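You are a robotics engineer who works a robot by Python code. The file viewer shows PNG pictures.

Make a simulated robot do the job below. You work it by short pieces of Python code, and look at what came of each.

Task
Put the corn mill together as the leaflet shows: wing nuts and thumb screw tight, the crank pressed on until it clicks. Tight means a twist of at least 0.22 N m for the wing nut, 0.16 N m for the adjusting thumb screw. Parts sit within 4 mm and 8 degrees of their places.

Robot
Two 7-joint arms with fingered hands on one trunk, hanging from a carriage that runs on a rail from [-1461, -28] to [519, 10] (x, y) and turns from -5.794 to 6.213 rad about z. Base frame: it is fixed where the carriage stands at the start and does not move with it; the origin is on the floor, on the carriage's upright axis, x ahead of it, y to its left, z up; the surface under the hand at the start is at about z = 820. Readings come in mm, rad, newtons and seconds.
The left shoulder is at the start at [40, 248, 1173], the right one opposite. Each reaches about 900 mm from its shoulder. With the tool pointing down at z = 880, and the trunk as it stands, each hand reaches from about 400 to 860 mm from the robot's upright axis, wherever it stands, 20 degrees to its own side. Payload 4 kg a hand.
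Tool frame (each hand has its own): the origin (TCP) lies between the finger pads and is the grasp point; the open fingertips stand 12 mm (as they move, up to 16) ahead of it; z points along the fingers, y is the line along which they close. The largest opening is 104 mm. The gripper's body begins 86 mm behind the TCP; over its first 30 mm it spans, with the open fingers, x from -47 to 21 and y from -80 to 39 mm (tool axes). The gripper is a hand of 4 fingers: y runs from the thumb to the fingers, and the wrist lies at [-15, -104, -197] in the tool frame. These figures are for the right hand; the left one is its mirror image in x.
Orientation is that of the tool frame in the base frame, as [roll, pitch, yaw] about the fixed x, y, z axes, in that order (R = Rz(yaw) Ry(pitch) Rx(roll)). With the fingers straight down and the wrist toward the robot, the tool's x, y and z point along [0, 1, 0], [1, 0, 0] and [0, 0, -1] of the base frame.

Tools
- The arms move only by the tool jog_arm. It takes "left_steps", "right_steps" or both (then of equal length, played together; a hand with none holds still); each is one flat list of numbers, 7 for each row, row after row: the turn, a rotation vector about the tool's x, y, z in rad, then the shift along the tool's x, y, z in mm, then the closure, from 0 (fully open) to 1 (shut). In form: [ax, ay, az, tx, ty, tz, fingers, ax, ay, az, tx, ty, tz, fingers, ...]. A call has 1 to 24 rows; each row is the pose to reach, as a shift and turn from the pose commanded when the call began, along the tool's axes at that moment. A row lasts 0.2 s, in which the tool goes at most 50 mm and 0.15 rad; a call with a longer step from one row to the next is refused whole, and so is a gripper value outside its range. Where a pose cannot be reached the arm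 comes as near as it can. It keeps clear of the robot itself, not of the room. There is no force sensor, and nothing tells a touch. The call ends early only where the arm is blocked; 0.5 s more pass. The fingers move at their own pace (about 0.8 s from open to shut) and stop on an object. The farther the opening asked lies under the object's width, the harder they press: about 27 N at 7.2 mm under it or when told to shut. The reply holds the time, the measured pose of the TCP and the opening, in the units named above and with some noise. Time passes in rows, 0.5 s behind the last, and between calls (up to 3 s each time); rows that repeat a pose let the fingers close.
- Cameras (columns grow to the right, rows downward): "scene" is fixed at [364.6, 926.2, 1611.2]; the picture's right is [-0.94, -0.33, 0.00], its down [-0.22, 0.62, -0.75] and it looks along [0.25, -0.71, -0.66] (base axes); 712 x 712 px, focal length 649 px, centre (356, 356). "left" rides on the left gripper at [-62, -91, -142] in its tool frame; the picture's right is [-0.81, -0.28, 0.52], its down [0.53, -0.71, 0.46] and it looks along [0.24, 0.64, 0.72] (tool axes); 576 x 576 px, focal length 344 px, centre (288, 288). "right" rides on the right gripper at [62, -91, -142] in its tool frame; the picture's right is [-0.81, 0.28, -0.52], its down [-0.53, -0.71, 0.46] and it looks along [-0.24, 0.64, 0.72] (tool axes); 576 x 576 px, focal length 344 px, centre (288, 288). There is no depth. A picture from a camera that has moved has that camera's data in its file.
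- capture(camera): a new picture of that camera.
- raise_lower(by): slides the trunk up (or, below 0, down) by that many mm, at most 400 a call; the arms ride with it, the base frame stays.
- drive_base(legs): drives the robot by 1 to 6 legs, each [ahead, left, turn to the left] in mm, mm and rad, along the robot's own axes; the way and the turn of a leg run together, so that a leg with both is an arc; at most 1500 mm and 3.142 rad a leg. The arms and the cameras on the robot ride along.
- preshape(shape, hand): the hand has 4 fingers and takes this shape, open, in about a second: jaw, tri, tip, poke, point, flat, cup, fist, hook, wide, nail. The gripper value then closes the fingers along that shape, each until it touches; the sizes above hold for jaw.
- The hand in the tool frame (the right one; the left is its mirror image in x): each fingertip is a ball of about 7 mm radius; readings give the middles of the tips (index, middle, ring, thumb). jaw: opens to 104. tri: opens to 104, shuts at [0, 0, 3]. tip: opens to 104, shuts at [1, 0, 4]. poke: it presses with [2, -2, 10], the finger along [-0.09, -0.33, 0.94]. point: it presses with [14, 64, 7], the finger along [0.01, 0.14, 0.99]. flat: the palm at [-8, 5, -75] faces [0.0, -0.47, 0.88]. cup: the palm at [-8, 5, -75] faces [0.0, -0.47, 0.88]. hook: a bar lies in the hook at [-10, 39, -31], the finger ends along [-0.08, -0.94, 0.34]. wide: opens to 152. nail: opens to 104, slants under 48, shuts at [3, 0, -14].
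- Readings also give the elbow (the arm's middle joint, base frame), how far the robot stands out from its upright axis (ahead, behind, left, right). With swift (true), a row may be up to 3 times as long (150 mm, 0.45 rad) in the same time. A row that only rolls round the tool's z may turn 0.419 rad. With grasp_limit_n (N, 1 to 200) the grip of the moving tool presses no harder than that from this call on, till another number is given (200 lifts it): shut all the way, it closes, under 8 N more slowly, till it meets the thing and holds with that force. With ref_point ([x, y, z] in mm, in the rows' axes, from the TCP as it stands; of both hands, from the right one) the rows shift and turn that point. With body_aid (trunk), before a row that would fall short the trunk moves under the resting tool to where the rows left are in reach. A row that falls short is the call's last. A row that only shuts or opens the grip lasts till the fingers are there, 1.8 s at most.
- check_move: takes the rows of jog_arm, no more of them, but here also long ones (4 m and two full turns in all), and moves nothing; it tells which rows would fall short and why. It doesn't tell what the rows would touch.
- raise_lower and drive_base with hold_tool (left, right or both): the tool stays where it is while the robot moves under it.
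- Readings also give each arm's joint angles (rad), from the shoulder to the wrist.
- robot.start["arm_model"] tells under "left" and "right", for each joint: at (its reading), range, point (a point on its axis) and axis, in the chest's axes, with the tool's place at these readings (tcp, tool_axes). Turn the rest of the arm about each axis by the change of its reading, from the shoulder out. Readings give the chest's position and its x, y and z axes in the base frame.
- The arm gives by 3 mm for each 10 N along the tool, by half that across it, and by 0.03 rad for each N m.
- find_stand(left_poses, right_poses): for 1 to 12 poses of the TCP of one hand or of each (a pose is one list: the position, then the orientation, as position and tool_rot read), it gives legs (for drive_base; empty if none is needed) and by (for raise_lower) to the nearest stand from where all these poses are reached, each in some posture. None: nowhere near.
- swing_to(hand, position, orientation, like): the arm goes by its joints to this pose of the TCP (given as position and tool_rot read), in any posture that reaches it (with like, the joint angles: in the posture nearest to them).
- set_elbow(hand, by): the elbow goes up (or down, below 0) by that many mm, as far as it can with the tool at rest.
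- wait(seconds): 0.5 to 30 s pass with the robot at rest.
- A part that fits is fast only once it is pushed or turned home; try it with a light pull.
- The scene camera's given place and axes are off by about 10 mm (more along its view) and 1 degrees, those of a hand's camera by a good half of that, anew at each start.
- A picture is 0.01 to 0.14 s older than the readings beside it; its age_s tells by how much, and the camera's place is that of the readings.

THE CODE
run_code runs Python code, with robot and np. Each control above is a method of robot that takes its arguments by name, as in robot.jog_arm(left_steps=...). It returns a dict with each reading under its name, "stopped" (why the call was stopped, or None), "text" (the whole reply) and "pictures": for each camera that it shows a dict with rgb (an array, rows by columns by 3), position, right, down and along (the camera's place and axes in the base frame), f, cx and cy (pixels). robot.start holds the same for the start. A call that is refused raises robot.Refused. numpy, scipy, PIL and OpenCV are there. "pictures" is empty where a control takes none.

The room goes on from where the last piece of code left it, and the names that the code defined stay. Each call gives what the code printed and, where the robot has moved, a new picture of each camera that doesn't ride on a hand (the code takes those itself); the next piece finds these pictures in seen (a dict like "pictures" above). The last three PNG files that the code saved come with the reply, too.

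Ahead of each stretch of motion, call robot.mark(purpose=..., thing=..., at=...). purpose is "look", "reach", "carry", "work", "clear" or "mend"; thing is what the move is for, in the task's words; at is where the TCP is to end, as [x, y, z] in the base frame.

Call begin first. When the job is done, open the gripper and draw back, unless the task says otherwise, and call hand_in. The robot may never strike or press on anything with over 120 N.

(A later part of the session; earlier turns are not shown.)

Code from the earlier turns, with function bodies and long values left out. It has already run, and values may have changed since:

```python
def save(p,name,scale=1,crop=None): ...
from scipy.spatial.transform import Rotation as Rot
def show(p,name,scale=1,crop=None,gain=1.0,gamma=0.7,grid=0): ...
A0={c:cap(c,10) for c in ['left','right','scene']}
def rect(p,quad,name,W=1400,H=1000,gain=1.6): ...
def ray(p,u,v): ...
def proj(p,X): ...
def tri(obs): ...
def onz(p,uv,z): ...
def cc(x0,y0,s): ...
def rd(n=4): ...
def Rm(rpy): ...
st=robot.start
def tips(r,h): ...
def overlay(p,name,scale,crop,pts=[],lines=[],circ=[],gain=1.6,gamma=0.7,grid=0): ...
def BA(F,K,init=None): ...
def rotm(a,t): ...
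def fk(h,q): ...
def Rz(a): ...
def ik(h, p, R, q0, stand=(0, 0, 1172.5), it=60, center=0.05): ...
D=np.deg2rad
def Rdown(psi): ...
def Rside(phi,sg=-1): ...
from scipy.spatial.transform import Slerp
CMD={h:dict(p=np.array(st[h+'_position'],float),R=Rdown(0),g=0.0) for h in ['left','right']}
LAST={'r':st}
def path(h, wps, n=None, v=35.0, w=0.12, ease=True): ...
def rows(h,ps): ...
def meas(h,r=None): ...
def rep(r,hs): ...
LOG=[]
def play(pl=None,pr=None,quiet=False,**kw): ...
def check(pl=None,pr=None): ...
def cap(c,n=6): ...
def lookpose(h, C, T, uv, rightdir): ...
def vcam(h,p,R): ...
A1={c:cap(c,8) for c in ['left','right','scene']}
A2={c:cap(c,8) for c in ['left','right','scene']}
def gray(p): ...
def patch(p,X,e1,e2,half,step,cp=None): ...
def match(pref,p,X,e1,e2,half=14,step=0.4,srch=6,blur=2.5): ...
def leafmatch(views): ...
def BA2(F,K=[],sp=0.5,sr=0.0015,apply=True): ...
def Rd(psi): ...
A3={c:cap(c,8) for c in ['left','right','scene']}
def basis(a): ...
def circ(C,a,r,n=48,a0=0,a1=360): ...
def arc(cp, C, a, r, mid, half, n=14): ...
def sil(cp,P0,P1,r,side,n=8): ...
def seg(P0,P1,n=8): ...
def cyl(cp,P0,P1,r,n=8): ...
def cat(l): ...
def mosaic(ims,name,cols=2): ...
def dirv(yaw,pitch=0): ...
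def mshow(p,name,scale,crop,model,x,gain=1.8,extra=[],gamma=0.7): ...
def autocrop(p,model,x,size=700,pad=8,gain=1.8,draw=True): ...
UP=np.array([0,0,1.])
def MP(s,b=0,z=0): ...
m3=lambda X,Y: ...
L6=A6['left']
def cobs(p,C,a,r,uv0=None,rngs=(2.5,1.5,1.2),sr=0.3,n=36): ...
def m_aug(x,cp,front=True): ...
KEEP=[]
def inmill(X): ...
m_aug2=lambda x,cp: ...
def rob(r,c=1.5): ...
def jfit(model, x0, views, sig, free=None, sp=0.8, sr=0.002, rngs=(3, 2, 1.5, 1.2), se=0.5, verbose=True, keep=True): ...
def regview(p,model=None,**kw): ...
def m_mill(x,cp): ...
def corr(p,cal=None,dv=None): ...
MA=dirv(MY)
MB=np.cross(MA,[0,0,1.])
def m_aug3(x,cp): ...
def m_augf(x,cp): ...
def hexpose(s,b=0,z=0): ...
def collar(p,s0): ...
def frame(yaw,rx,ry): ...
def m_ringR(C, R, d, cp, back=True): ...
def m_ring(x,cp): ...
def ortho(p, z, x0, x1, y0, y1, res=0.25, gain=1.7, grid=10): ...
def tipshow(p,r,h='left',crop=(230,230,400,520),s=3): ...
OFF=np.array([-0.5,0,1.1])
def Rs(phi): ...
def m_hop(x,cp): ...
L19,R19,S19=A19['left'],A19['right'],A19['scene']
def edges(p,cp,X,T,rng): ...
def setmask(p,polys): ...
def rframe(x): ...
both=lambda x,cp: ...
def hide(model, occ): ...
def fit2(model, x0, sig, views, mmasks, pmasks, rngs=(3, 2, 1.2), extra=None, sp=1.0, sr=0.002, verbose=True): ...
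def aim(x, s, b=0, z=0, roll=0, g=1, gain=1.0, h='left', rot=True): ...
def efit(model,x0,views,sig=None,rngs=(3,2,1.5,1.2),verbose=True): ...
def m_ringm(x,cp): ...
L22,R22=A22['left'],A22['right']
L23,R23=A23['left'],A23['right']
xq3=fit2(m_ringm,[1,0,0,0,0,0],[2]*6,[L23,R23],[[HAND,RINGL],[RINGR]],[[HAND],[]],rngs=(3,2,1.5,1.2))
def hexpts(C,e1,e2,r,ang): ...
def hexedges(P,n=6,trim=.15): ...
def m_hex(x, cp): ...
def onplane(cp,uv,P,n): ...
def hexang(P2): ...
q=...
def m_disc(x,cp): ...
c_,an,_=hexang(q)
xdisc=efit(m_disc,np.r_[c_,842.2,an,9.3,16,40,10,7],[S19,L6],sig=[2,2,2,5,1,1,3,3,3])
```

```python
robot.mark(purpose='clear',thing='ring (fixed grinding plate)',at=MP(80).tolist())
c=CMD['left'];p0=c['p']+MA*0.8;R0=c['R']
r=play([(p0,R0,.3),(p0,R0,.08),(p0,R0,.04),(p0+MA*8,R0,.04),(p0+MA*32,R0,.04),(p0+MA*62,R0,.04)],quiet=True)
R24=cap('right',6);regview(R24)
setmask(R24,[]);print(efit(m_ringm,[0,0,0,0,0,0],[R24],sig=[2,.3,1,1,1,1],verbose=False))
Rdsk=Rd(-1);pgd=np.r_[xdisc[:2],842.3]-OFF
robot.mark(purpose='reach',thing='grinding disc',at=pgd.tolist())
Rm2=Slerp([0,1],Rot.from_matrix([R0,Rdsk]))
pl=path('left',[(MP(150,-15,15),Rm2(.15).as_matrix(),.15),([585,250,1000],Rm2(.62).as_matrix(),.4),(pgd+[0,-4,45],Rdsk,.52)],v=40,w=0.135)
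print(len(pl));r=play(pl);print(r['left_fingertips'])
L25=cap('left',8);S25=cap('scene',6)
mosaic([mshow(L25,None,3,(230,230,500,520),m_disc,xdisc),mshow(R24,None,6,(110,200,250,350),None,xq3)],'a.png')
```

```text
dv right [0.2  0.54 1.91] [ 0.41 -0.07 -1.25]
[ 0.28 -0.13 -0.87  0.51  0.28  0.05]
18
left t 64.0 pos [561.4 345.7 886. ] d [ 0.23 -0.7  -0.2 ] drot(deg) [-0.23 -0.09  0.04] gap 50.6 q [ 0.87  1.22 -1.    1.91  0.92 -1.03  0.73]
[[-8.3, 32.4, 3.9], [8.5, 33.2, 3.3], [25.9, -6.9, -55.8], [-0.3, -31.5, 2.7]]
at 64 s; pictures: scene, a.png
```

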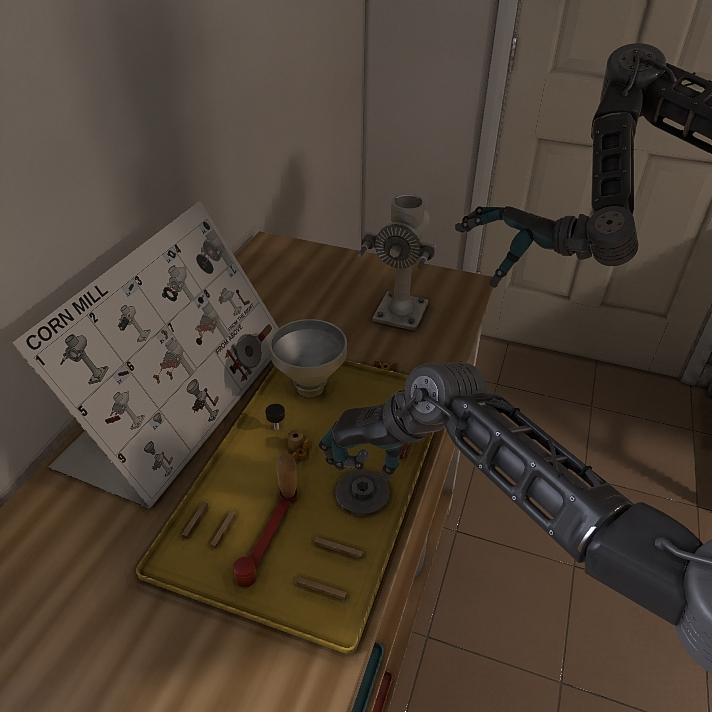

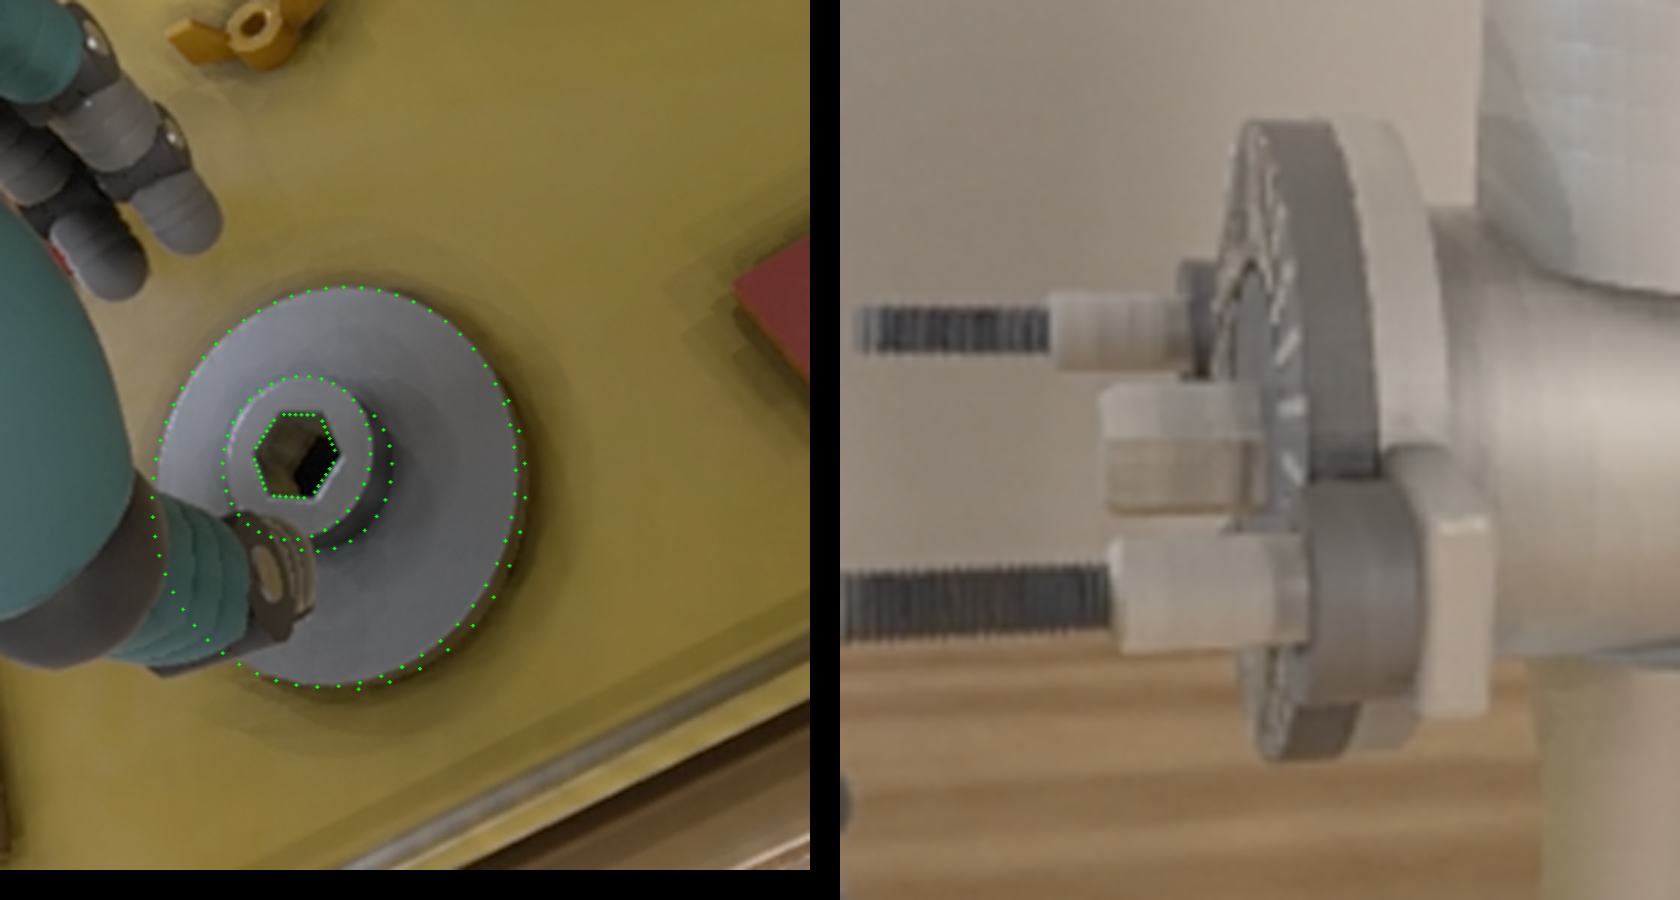

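```python
pgd=np.array([xdisc[0]+0.0,xdisc[1]+0.2,841.6])
r=play([(pgd+[0,-3,35],Rdsk,.53),(pgd+[0,-1,17],Rdsk,.54),(pgd+[0,0,5],Rdsk,.55),(pgd,Rdsk,.56)])
r=play([(pgd,Rdsk,1.0)]);print(r['left_fingertips'])
G6=cap('left',6)
robot.mark(purpose='carry',thing='grinding disc',at=MP(25).tolist())
r=play(path('left',[(pgd+[0,-3,35],None,1)],n=4));print(r['left_fingertips'])
G7=cap('left',6)
mosaic([mshow(G6,None,3,(220,230,460,480),None,None),mshow(G7,None,3,(220,230,460,480),None,None)],'a.png')
```

```text
left t 65.3 pos [559.3 350.  843.9] d [-1.37 -0.6   2.3 ] drot(deg) [-0.23 -0.2   0.04] gap 44.9 q [ 0.83  1.21 -1.06  1.87  0.85 -0.94  0.76]
left t 66.0 pos [559.6 349.7 844.2] d [-1.07 -0.9   2.6 ] drot(deg) [-0.35 -0.31 -0.02] gap 29.1 q [ 0.83  1.21 -1.06  1.87  0.85 -0.93  0.76]
[[-9.1, 20.2, 4.8], [8.8, 21.0, 5.2], [25.1, -7.2, -54.4], [-0.4, -23.6, 2.9]]
left t 67.3 pos [559.5 346.9 876.2] d [-1.17 -0.7  -0.4 ] drot(deg) [-0.35 -0.14 -0.02] gap 1.6 q [ 0.87  1.23 -1.03  1.9   0.91 -1.    0.74]
[[-8.8, 7.7, 4.4], [9.0, 8.2, 3.7], [25.1, -7.2, -54.4], [-0.3, -10.5, 2.6]]
at 67 s; pictures: scene, a.png
```

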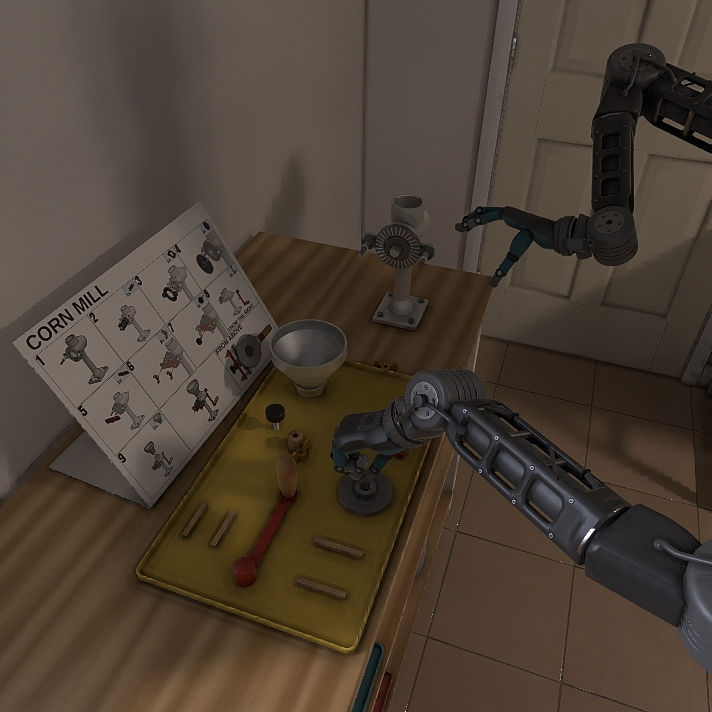

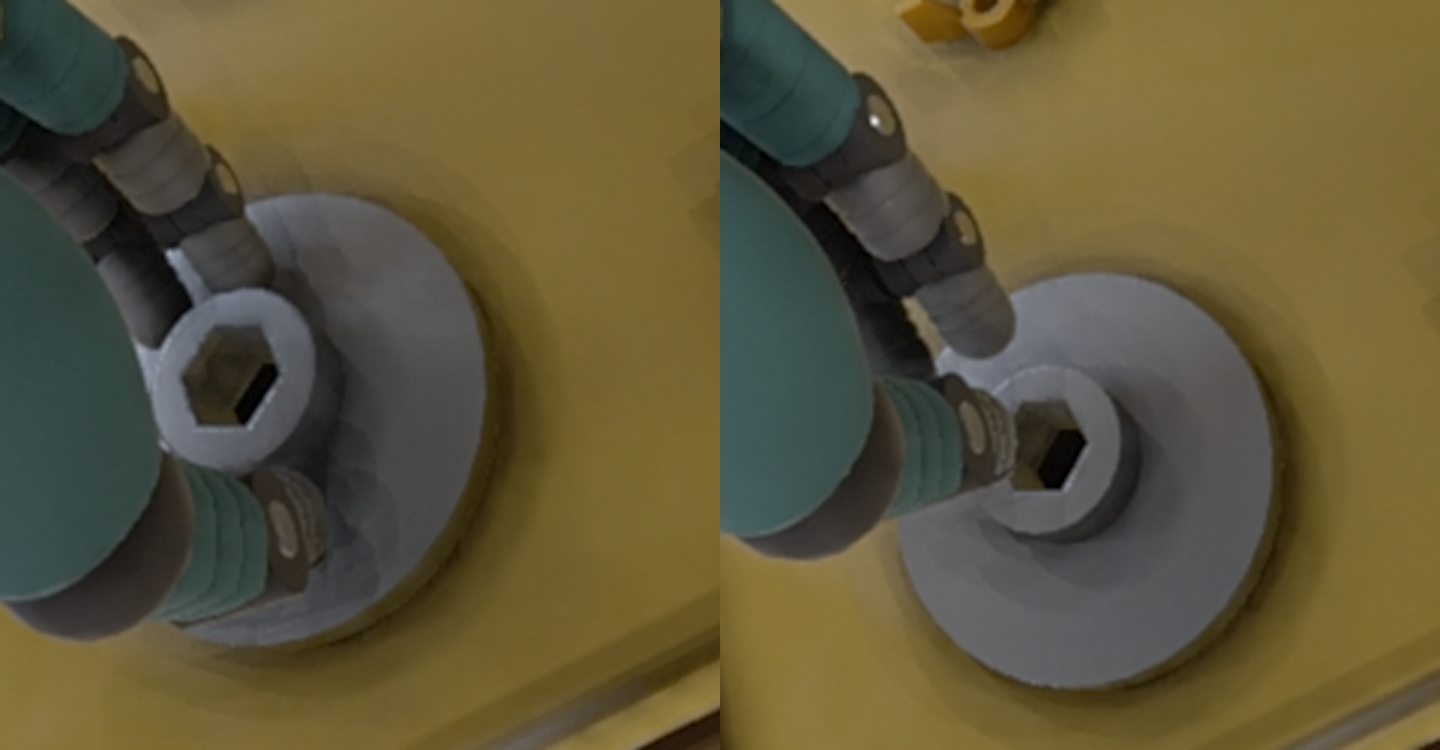

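```python
S26=cap('scene',8)
def m_disc(x,cp):
    C=x[:3];ang,rh,rb,ro,hb,hp,t=x[3:]
    return hexedges(hexpts(C,np.array([1.,0,0]),np.array([0,1.,0]),rh,ang))+[circ(C,UP,rb,36),arc(cp,C-UP*hb,UP,rb,0,70,16),circ(C-UP*hp,UP,ro,60),arc(cp,C-UP*(hp+t),UP,ro,0,50,12)]
setmask(L25,[np.array([[0,0],[230,280],[255,310],[275,385],[335,410],[335,440],[280,460],[200,460],[0,576]])])
x0=np.r_[xdisc[:7],10,11,6.5]
xd1=jfit(m_disc,x0,[S25,L25,L6],[1,1,1,3,.3,.3,.3,2,2,2])
setmask(G7,[np.array([[0,0],[230,280],[250,320],[275,350],[320,360],[322,390],[250,420],[0,576]])])
setmask(S26,[np.array([[330,440],[390,440],[380,480],[340,480]])])
xd2=jfit(m_disc,xd1+[-1,0,0,0,0,0,0,0,0,0],[G7,S26],[3,3,.01,5]+[.01]*6,rngs=(5,3,2,1.2))
mosaic([autocrop(p,m_disc,x) for p,x in ((L25,xd1),(G7,xd2),(S26,xd2))],'a.png')
```

```text
dv left [-0.12 -0.11  0.  ] [-0.28  0.06 -0.11]
  dv left [-0.27  0.22 -0.02] [0.1  0.12 0.24]
fit [560.73 350.23 842.13  -0.94   9.5   16.13  40.27  10.73  11.09   6.63] 
 sd [0.15 0.34 0.46 1.07 0.05 0.05 0.08 0.19 0.13 0.27]
  dv left [-0.12  0.85 -0.6 ] [0.24 0.4  0.17]
fit [557.19 348.15 842.13   3.28   9.51  16.13  40.27  10.73  11.09   6.62] 
 sd [0.11 0.12 0.01 1.53 0.01 0.01 0.01 0.01 0.01 0.01]
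at 67 s; pictures: a.png
```

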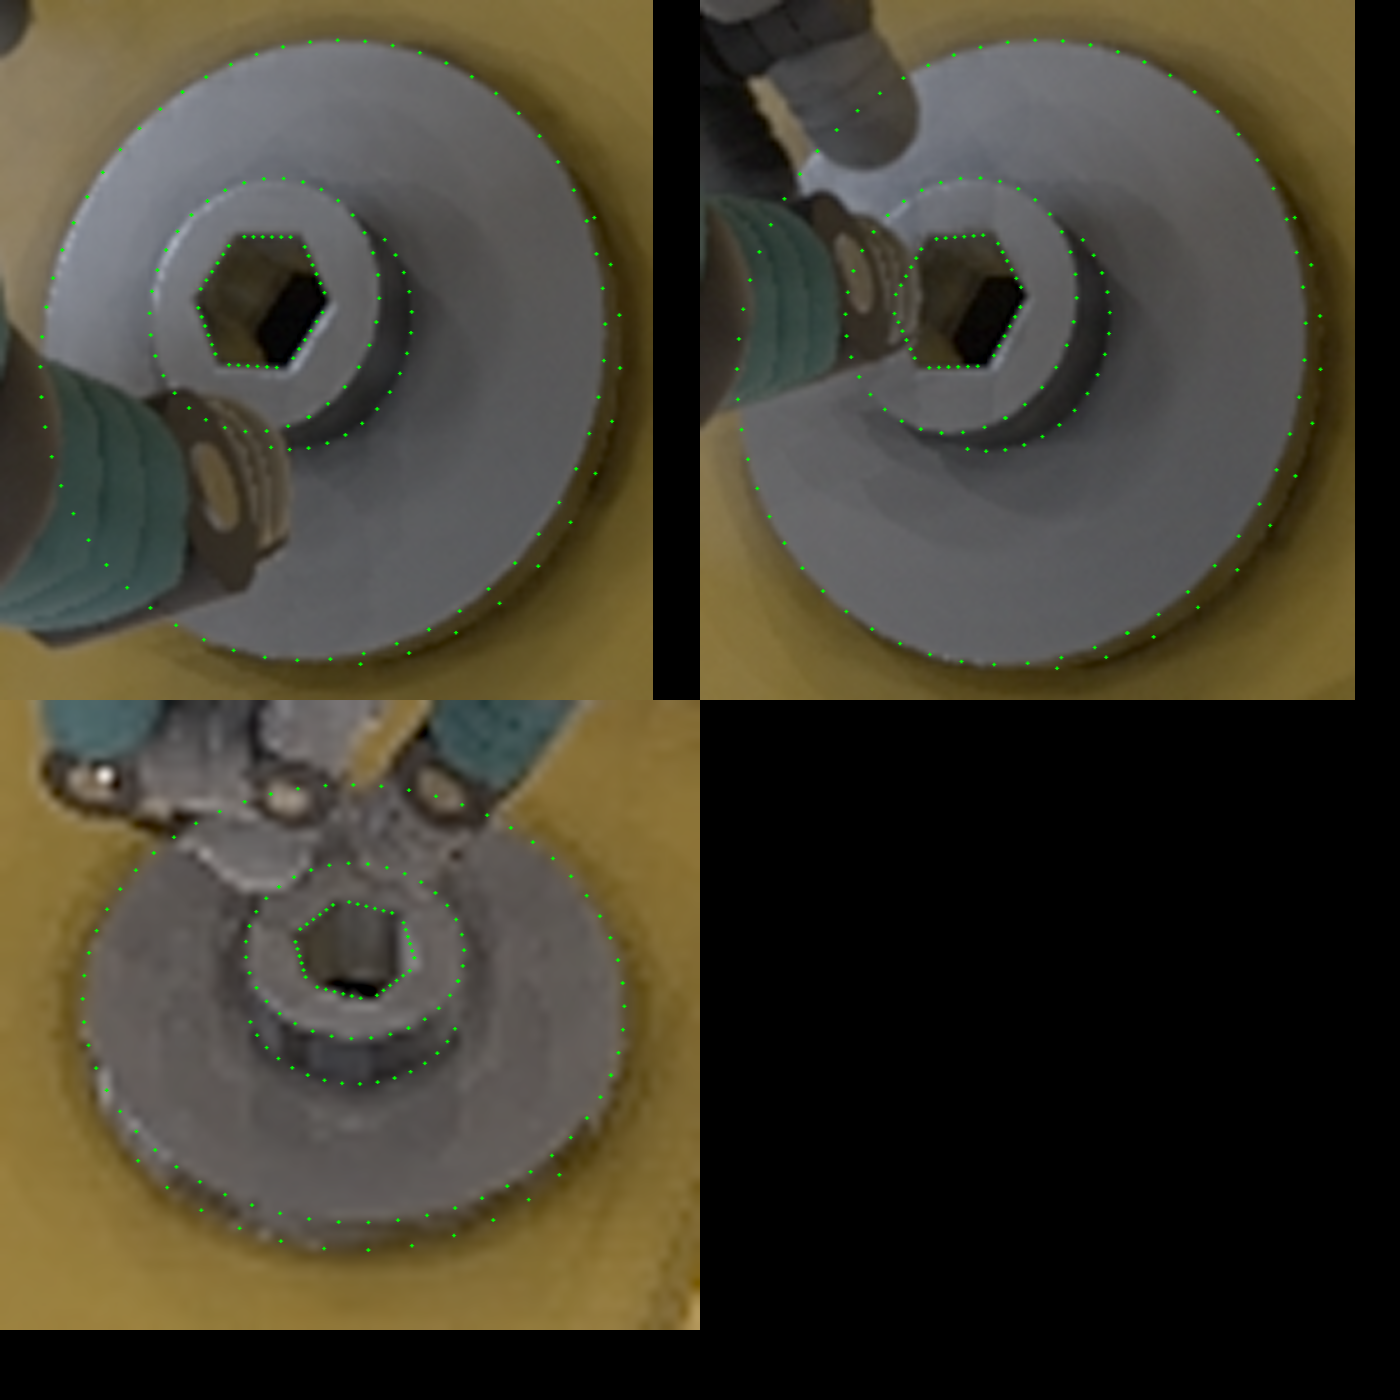

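```python
robot.mark(purpose='mend',thing='grinding disc',at=[557.2,348.2,843.3])
Rdsk=Rd(2.5)@rotm(np.array([1.,0,0]),D(-2.5))
pgd=np.array([xd2[0]+0.9,xd2[1]+0.6,843.4])
r=play([(pgd+[0,0,30],Rdsk,.7),(pgd+[0,0,24],Rdsk,.58),(pgd+[0,0,14],Rdsk,.57),(pgd+[0,0,4],Rdsk,.57),(pgd,Rdsk,.57)]);print(r['left_fingertips'])
r=play([(pgd,Rdsk,1.0)]*6,grasp_limit_n=15);print(r['left_fingertips'])
G8=cap('left',6)
mshow(G8,'a.png',4,(220,230,460,480),m_disc,xd2);
```

```text
left t 68.8 pos [556.9 348.3 844.6] d [-1.19 -0.45  1.2 ] drot(deg) [-0.01  0.23 -0.08] gap 44.0 q [ 0.8   1.22 -1.05  1.91  0.75 -0.95  0.89]
[[-9.1, 29.3, 4.0], [9.2, 29.3, 4.6], [25.1, -7.2, -54.4], [-0.4, -29.6, 2.4]]
left t 70.7 pos [557.  348.8 844.7] d [-1.09  0.05  1.3 ] drot(deg) [-0.01  0.23 -0.08] gap 22.5 q [ 0.8   1.22 -1.05  1.91  0.75 -0.95  0.89]
[[-9.4, 19.4, 3.7], [9.6, 16.5, 3.2], [25.0, -6.5, -62.8], [-0.6, -19.5, 3.5]]
at 71 s; pictures: scene, a.png
```

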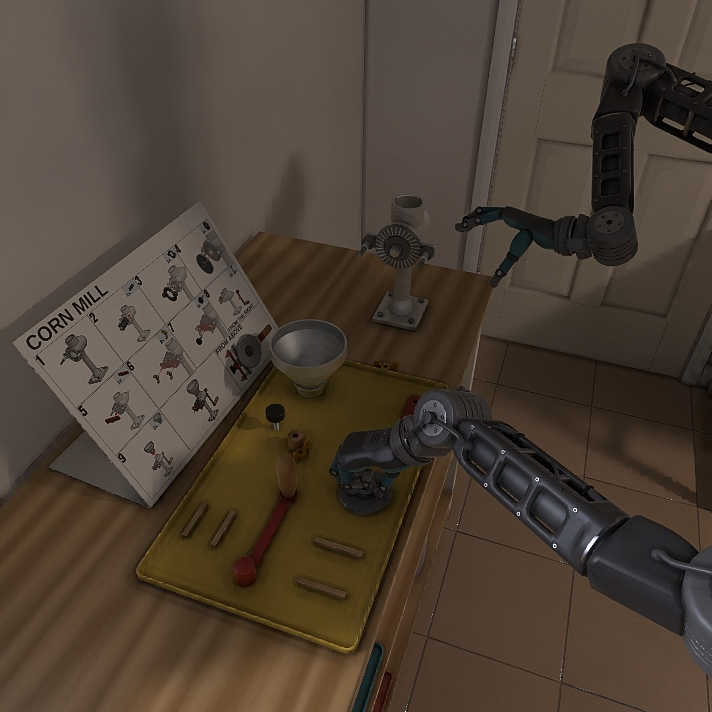

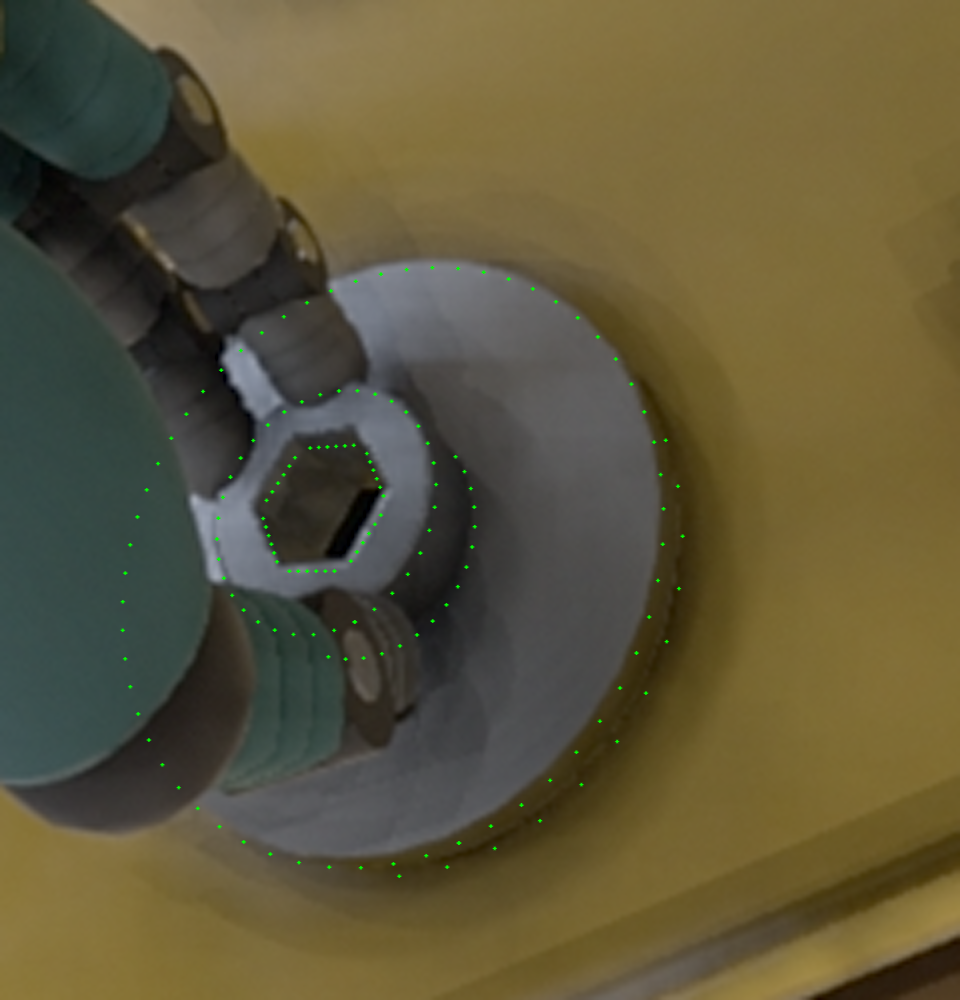

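```python
# exact mounts: mean over the views taken with a reading
prs=[(A0['left'],st),(A1['left'],LOG[0][1]),(A2['left'],LOG[1][1]),(A3['left'],LOG[2][1]),(G8,LAST['r'])]
Ms=[meas('left',r_)[1].T@np.stack([p['right'],p['down'],p['along']],1) for p,r_ in prs]
ML=Rot.from_matrix(np.array(Ms)).mean().as_matrix();print(ML)
def toolview(p):
    q=dict(p);q['position']=np.array([-62.,-91,-142]);q['right'],q['down'],q['along']=ML.T;KEEP.append(q);return q
def m_discT(x,cp):
    C=x[:3];R=Rot.from_rotvec(D(np.r_[x[3:5],0])).as_matrix();n=-R[:,2]
    return hexedges(hexpts(C,R[:,1],R[:,0],9.5,x[5]))+[circ(C,n,16.13,36),arc(cp,C-n*11,n,16.13,0,70,16),circ(C-n*11,n,40.27,80)]
ims=[]
for G,tp,mk in ((G6,[[-9.1,20.2,4.8],[8.8,21.0,5.2],[-0.4,-23.6,2.9]],[[0,0],[230,230],[312,300],[312,328],[290,326],[272,345],[272,378],[330,385],[330,425],[270,440],[0,576]]),(G8,[[-9.4,19.4,3.7],[9.6,16.5,3.2],[-0.6,-19.5,3.5]],[[0,0],[230,230],[303,295],[314,330],[290,335],[275,358],[275,375],[328,378],[328,415],[270,432],[0,576]])):
    T=toolview(G);setmask(T,[np.array(mk)])
    x=efit(m_discT,[0,0,2,0,0,0],[T],sig=[5,5,5,5,5,10],rngs=(6,4,3,2,1.2))
    cp=corr(T);ims.append(mshow(T,None,4.5,(250,270,410,460),m_discT,x,extra=[circ(np.array(t),np.array(t)-cp['position'],7,40) for t in tp]))
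S27=cap('scene',8)
cp=corr(S27);ims.append(mshow(S27,None,9,(325,450,400,525),None,None,extra=[circ(t,t-cp['position'],7,40) for t in tips(LAST['r'],'left')[[0,1,3]]]))
mosaic(ims,'a.png')
```

```text
[[-0.81  0.53  0.24]
 [-0.27 -0.71  0.65]
 [ 0.52  0.46  0.72]]
fit [0.48 0.41 0.92 0.37 0.76 1.2 ] 
 sd [0.07 0.08 0.18 0.25 0.3  1.3 ]
fit [-0.96  0.39  1.52  2.43  0.79  6.57] 
 sd [0.07 0.09 0.21 0.24 0.32 1.38]
at 71 s; pictures: a.png
```

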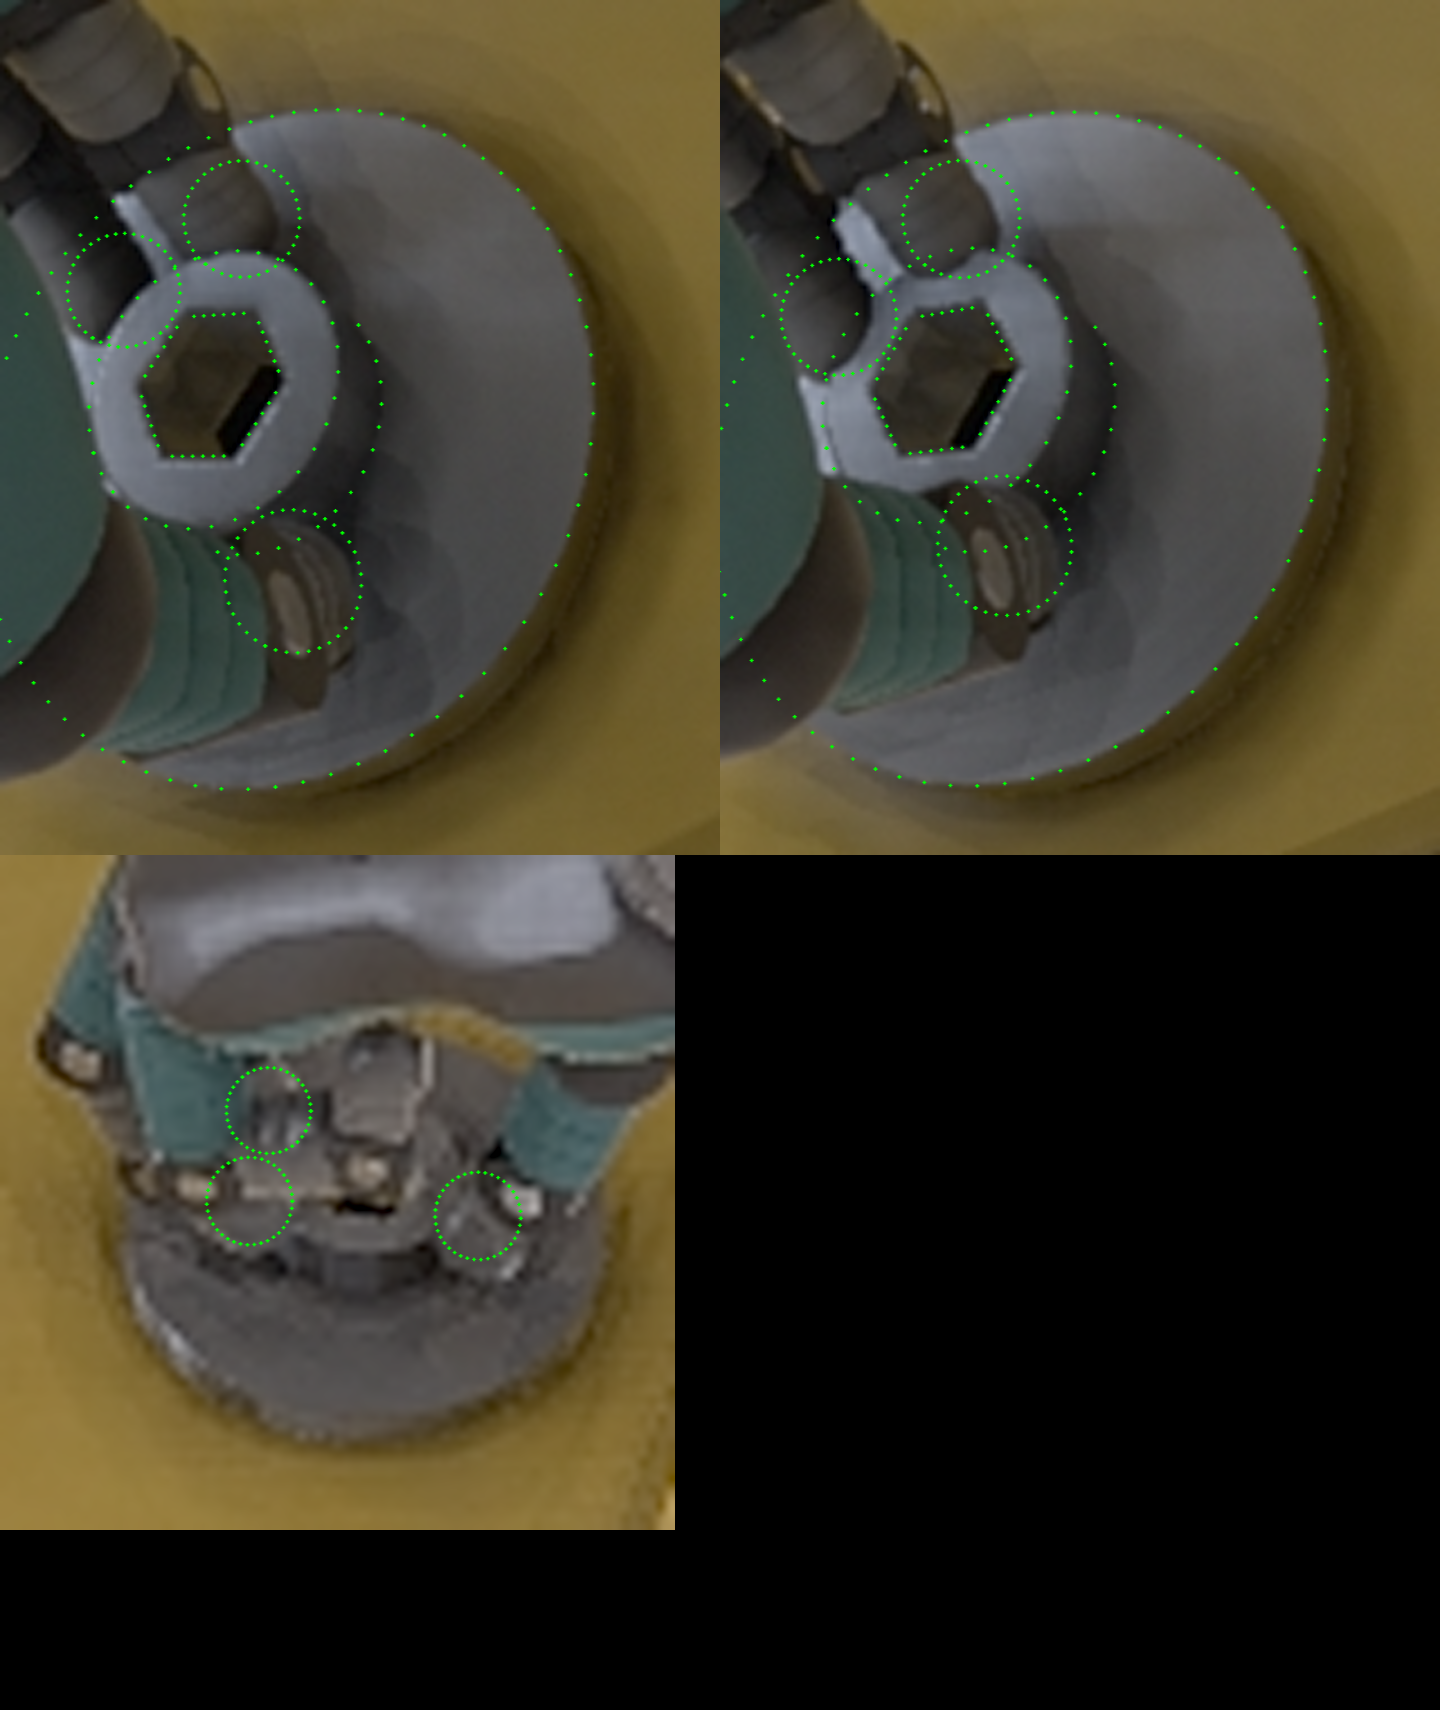

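```python
r=play([(pgd+[0,0,z],Rdsk,1.0) for z in (3,6,9,12)]);print(r['left_fingertips'])
G9=cap('left',6);T=toolview(G9);setmask(T,[np.array(mk)])
x=efit(m_discT,x,[T],sig=[5,5,10,5,5,10],rngs=(6,4,3,2,1.2))
mosaic([mshow(G8,None,4.5,(250,270,410,480),None,None),mshow(T,None,4.5,(250,270,410,480),m_discT,x)],'a.png')
```

```text
left t 71.9 pos [556.9 349.3 855.4] d [-1.19  0.55  0.  ] drot(deg) [-0.01  0.23 -0.08] gap 22.1 q [ 0.81  1.23 -1.04  1.93  0.77 -0.97  0.87]
[[-9.4, 19.4, 3.7], [8.1, 13.9, 2.6], [24.9, -3.9, -66.1], [-0.3, -18.6, 3.0]]
fit [-1.79  0.24  2.57  1.64  0.71  9.53] 
 sd [0.07 0.08 0.18 0.22 0.3  1.4 ]
at 72 s; pictures: scene, a.png
```

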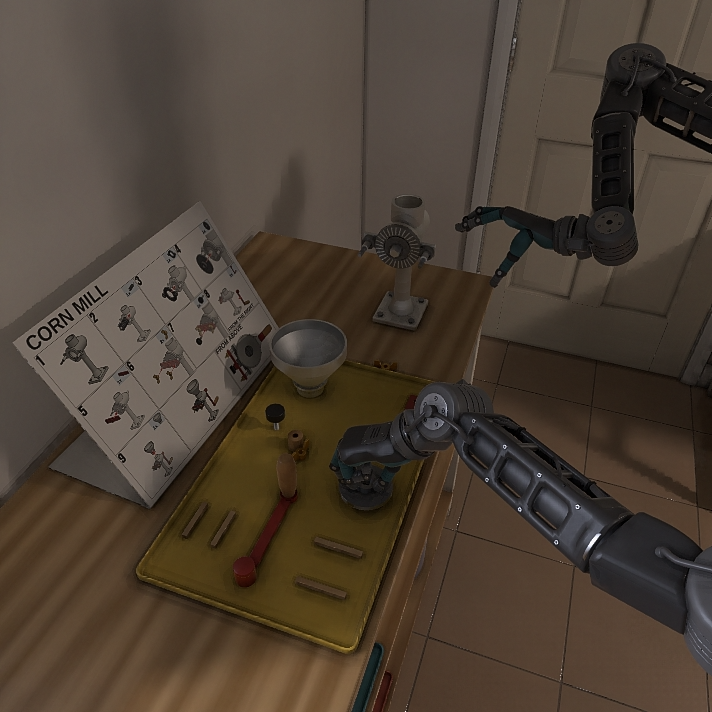

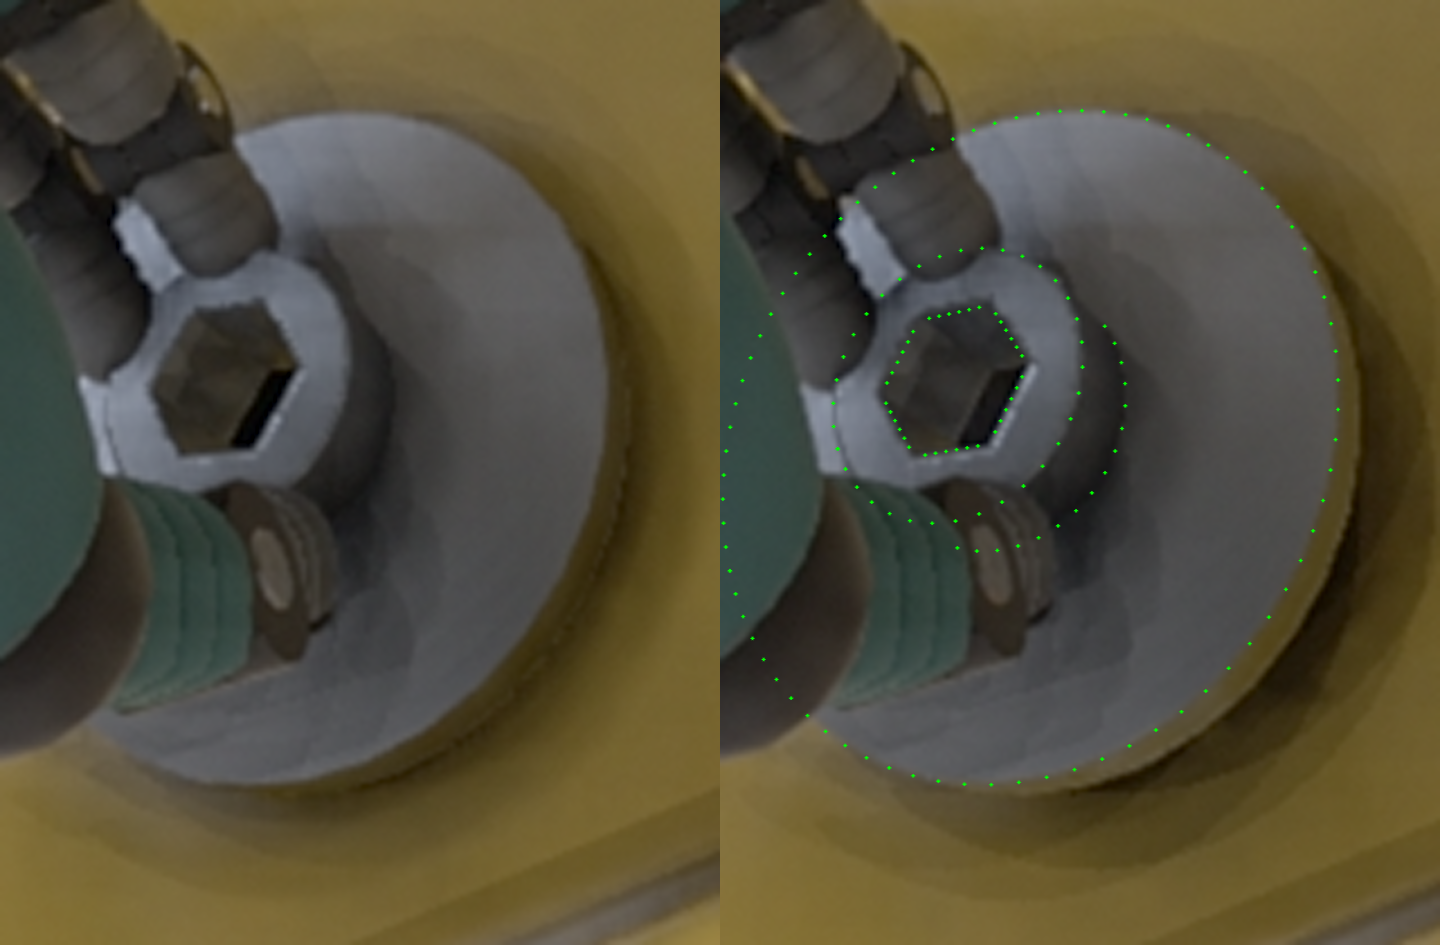

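```python
r=robot.wait(seconds=1.0);LAST['r']=r;print(r['left_fingertips'],r['left_finger_gap'])
G10=cap('left',6);T=toolview(G10);setmask(T,[np.array(mk)])
x=efit(m_discT,x,[T],sig=[5,5,10,5,5,10],rngs=(6,4,3,2,1.2))
mshow(T,'a.png',4.5,(250,270,410,480),m_discT,x);
```

```text
[[-9.4, 19.4, 3.7], [8.1, 13.9, 2.6], [24.9, -3.9, -66.1], [-0.3, -18.6, 3.0]] 22.1
fit [-1.78  0.3   2.66  1.62  0.77  9.93] 
 sd [0.07 0.08 0.18 0.22 0.31 1.41]
at 73 s; pictures: scene, a.png
```

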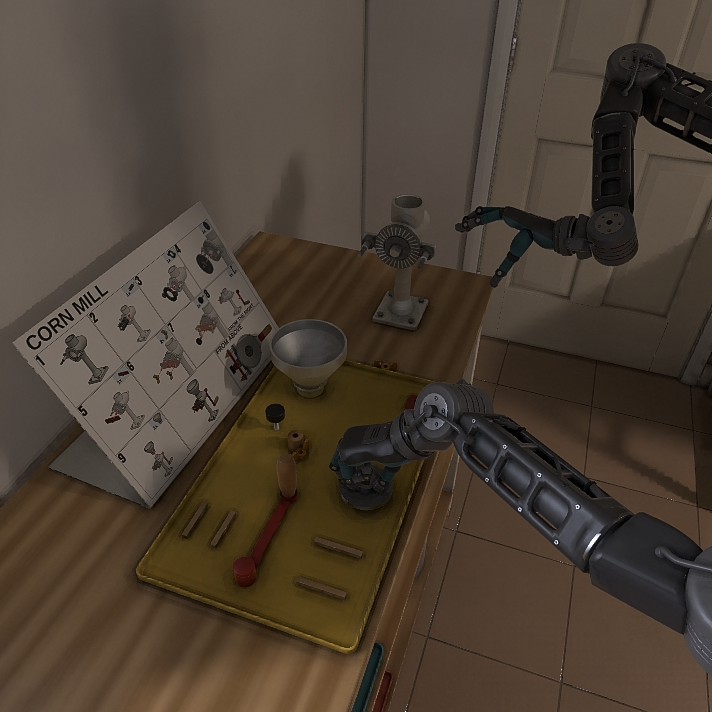

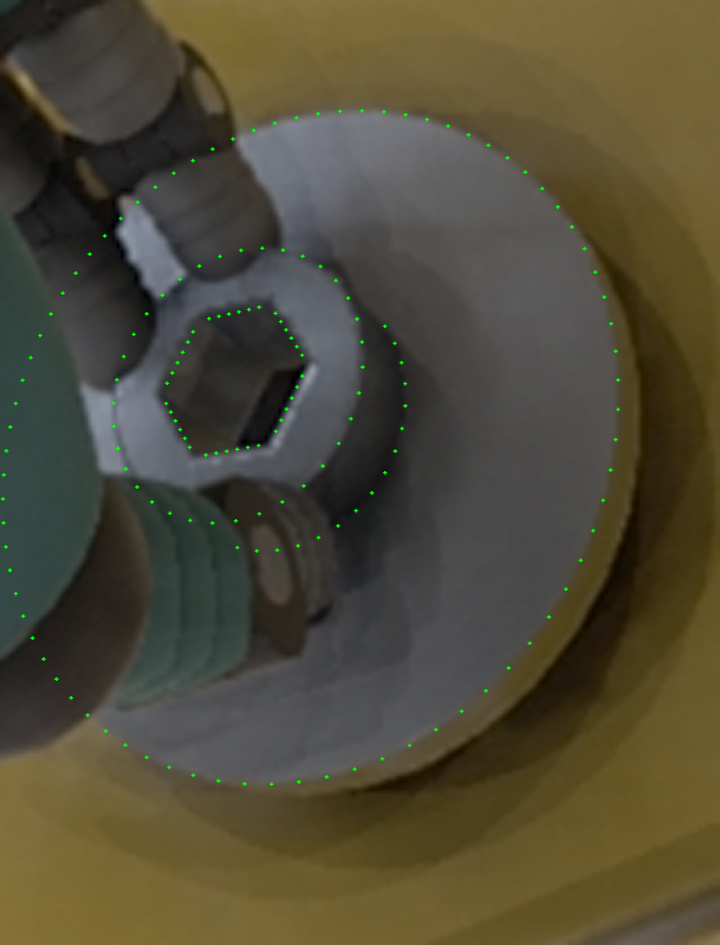

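```python
xT=x.copy()
def disc_hand(xT,s,b,z,ang):
    # s: place of the hub's top; ang: corner angle from +b toward +z
    R=Rot.from_rotvec(D(np.r_[xT[3:5],0])).as_matrix();n=-R[:,2];c=np.cos(D(xT[5]))*R[:,1]+np.sin(D(xT[5]))*R[:,0]
    cw=np.cos(D(ang))*MB+np.sin(D(ang))*UP
    Rh=np.stack([MA,cw,np.cross(MA,cw)],1)@np.stack([n,c,np.cross(n,c)],1).T
    return MP(s,b,z)-Rh@xT[:3],Rh
OFS=np.array([-0.6,-0.2,0.3])
pe,Re=disc_hand(xT,55,0.6,-1.5,-87.3);pe=pe-OFS
Rm3=Slerp([0,1],Rot.from_matrix([CMD['left']['R'],Re]))
robot.mark(purpose='carry',thing='grinding disc',at=MP(28).tolist())
pl=path('left',[([560,335,915],Rm3(0.15).as_matrix(),1),([590,230,1012],Rm3(0.7).as_matrix(),1),(pe+MA*75-MB*6+UP*8,Rm3(0.97).as_matrix(),1),(pe,Re,1)],v=32,w=0.11)
print(len(pl));r=play(pl);print(r['left_fingertips'])
A28={c:cap(c,8) for c in ['left','right']};L28,R28=A28['left'],A28['right']
mosaic([mshow(L28,None,3.2,(230,250,490,520),None,None),mshow(R28,None,5,(70,200,250,350),None,None)],'a.png')
```

```text
23
left t 78.0 pos [ 641.1    0.5 1003.4] d [-0.38 -0.99 -0.34] drot(deg) [ 0.12 -0.08  0.18] gap 21.7 q [ 1.03  0.5  -0.91  1.37  1.64 -1.12  2.08]
[[-9.4, 19.4, 3.7], [8.6, 16.0, 4.4], [24.9, -3.9, -66.1], [-0.3, -18.6, 3.0]]
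at 78 s; pictures: scene, a.png
```

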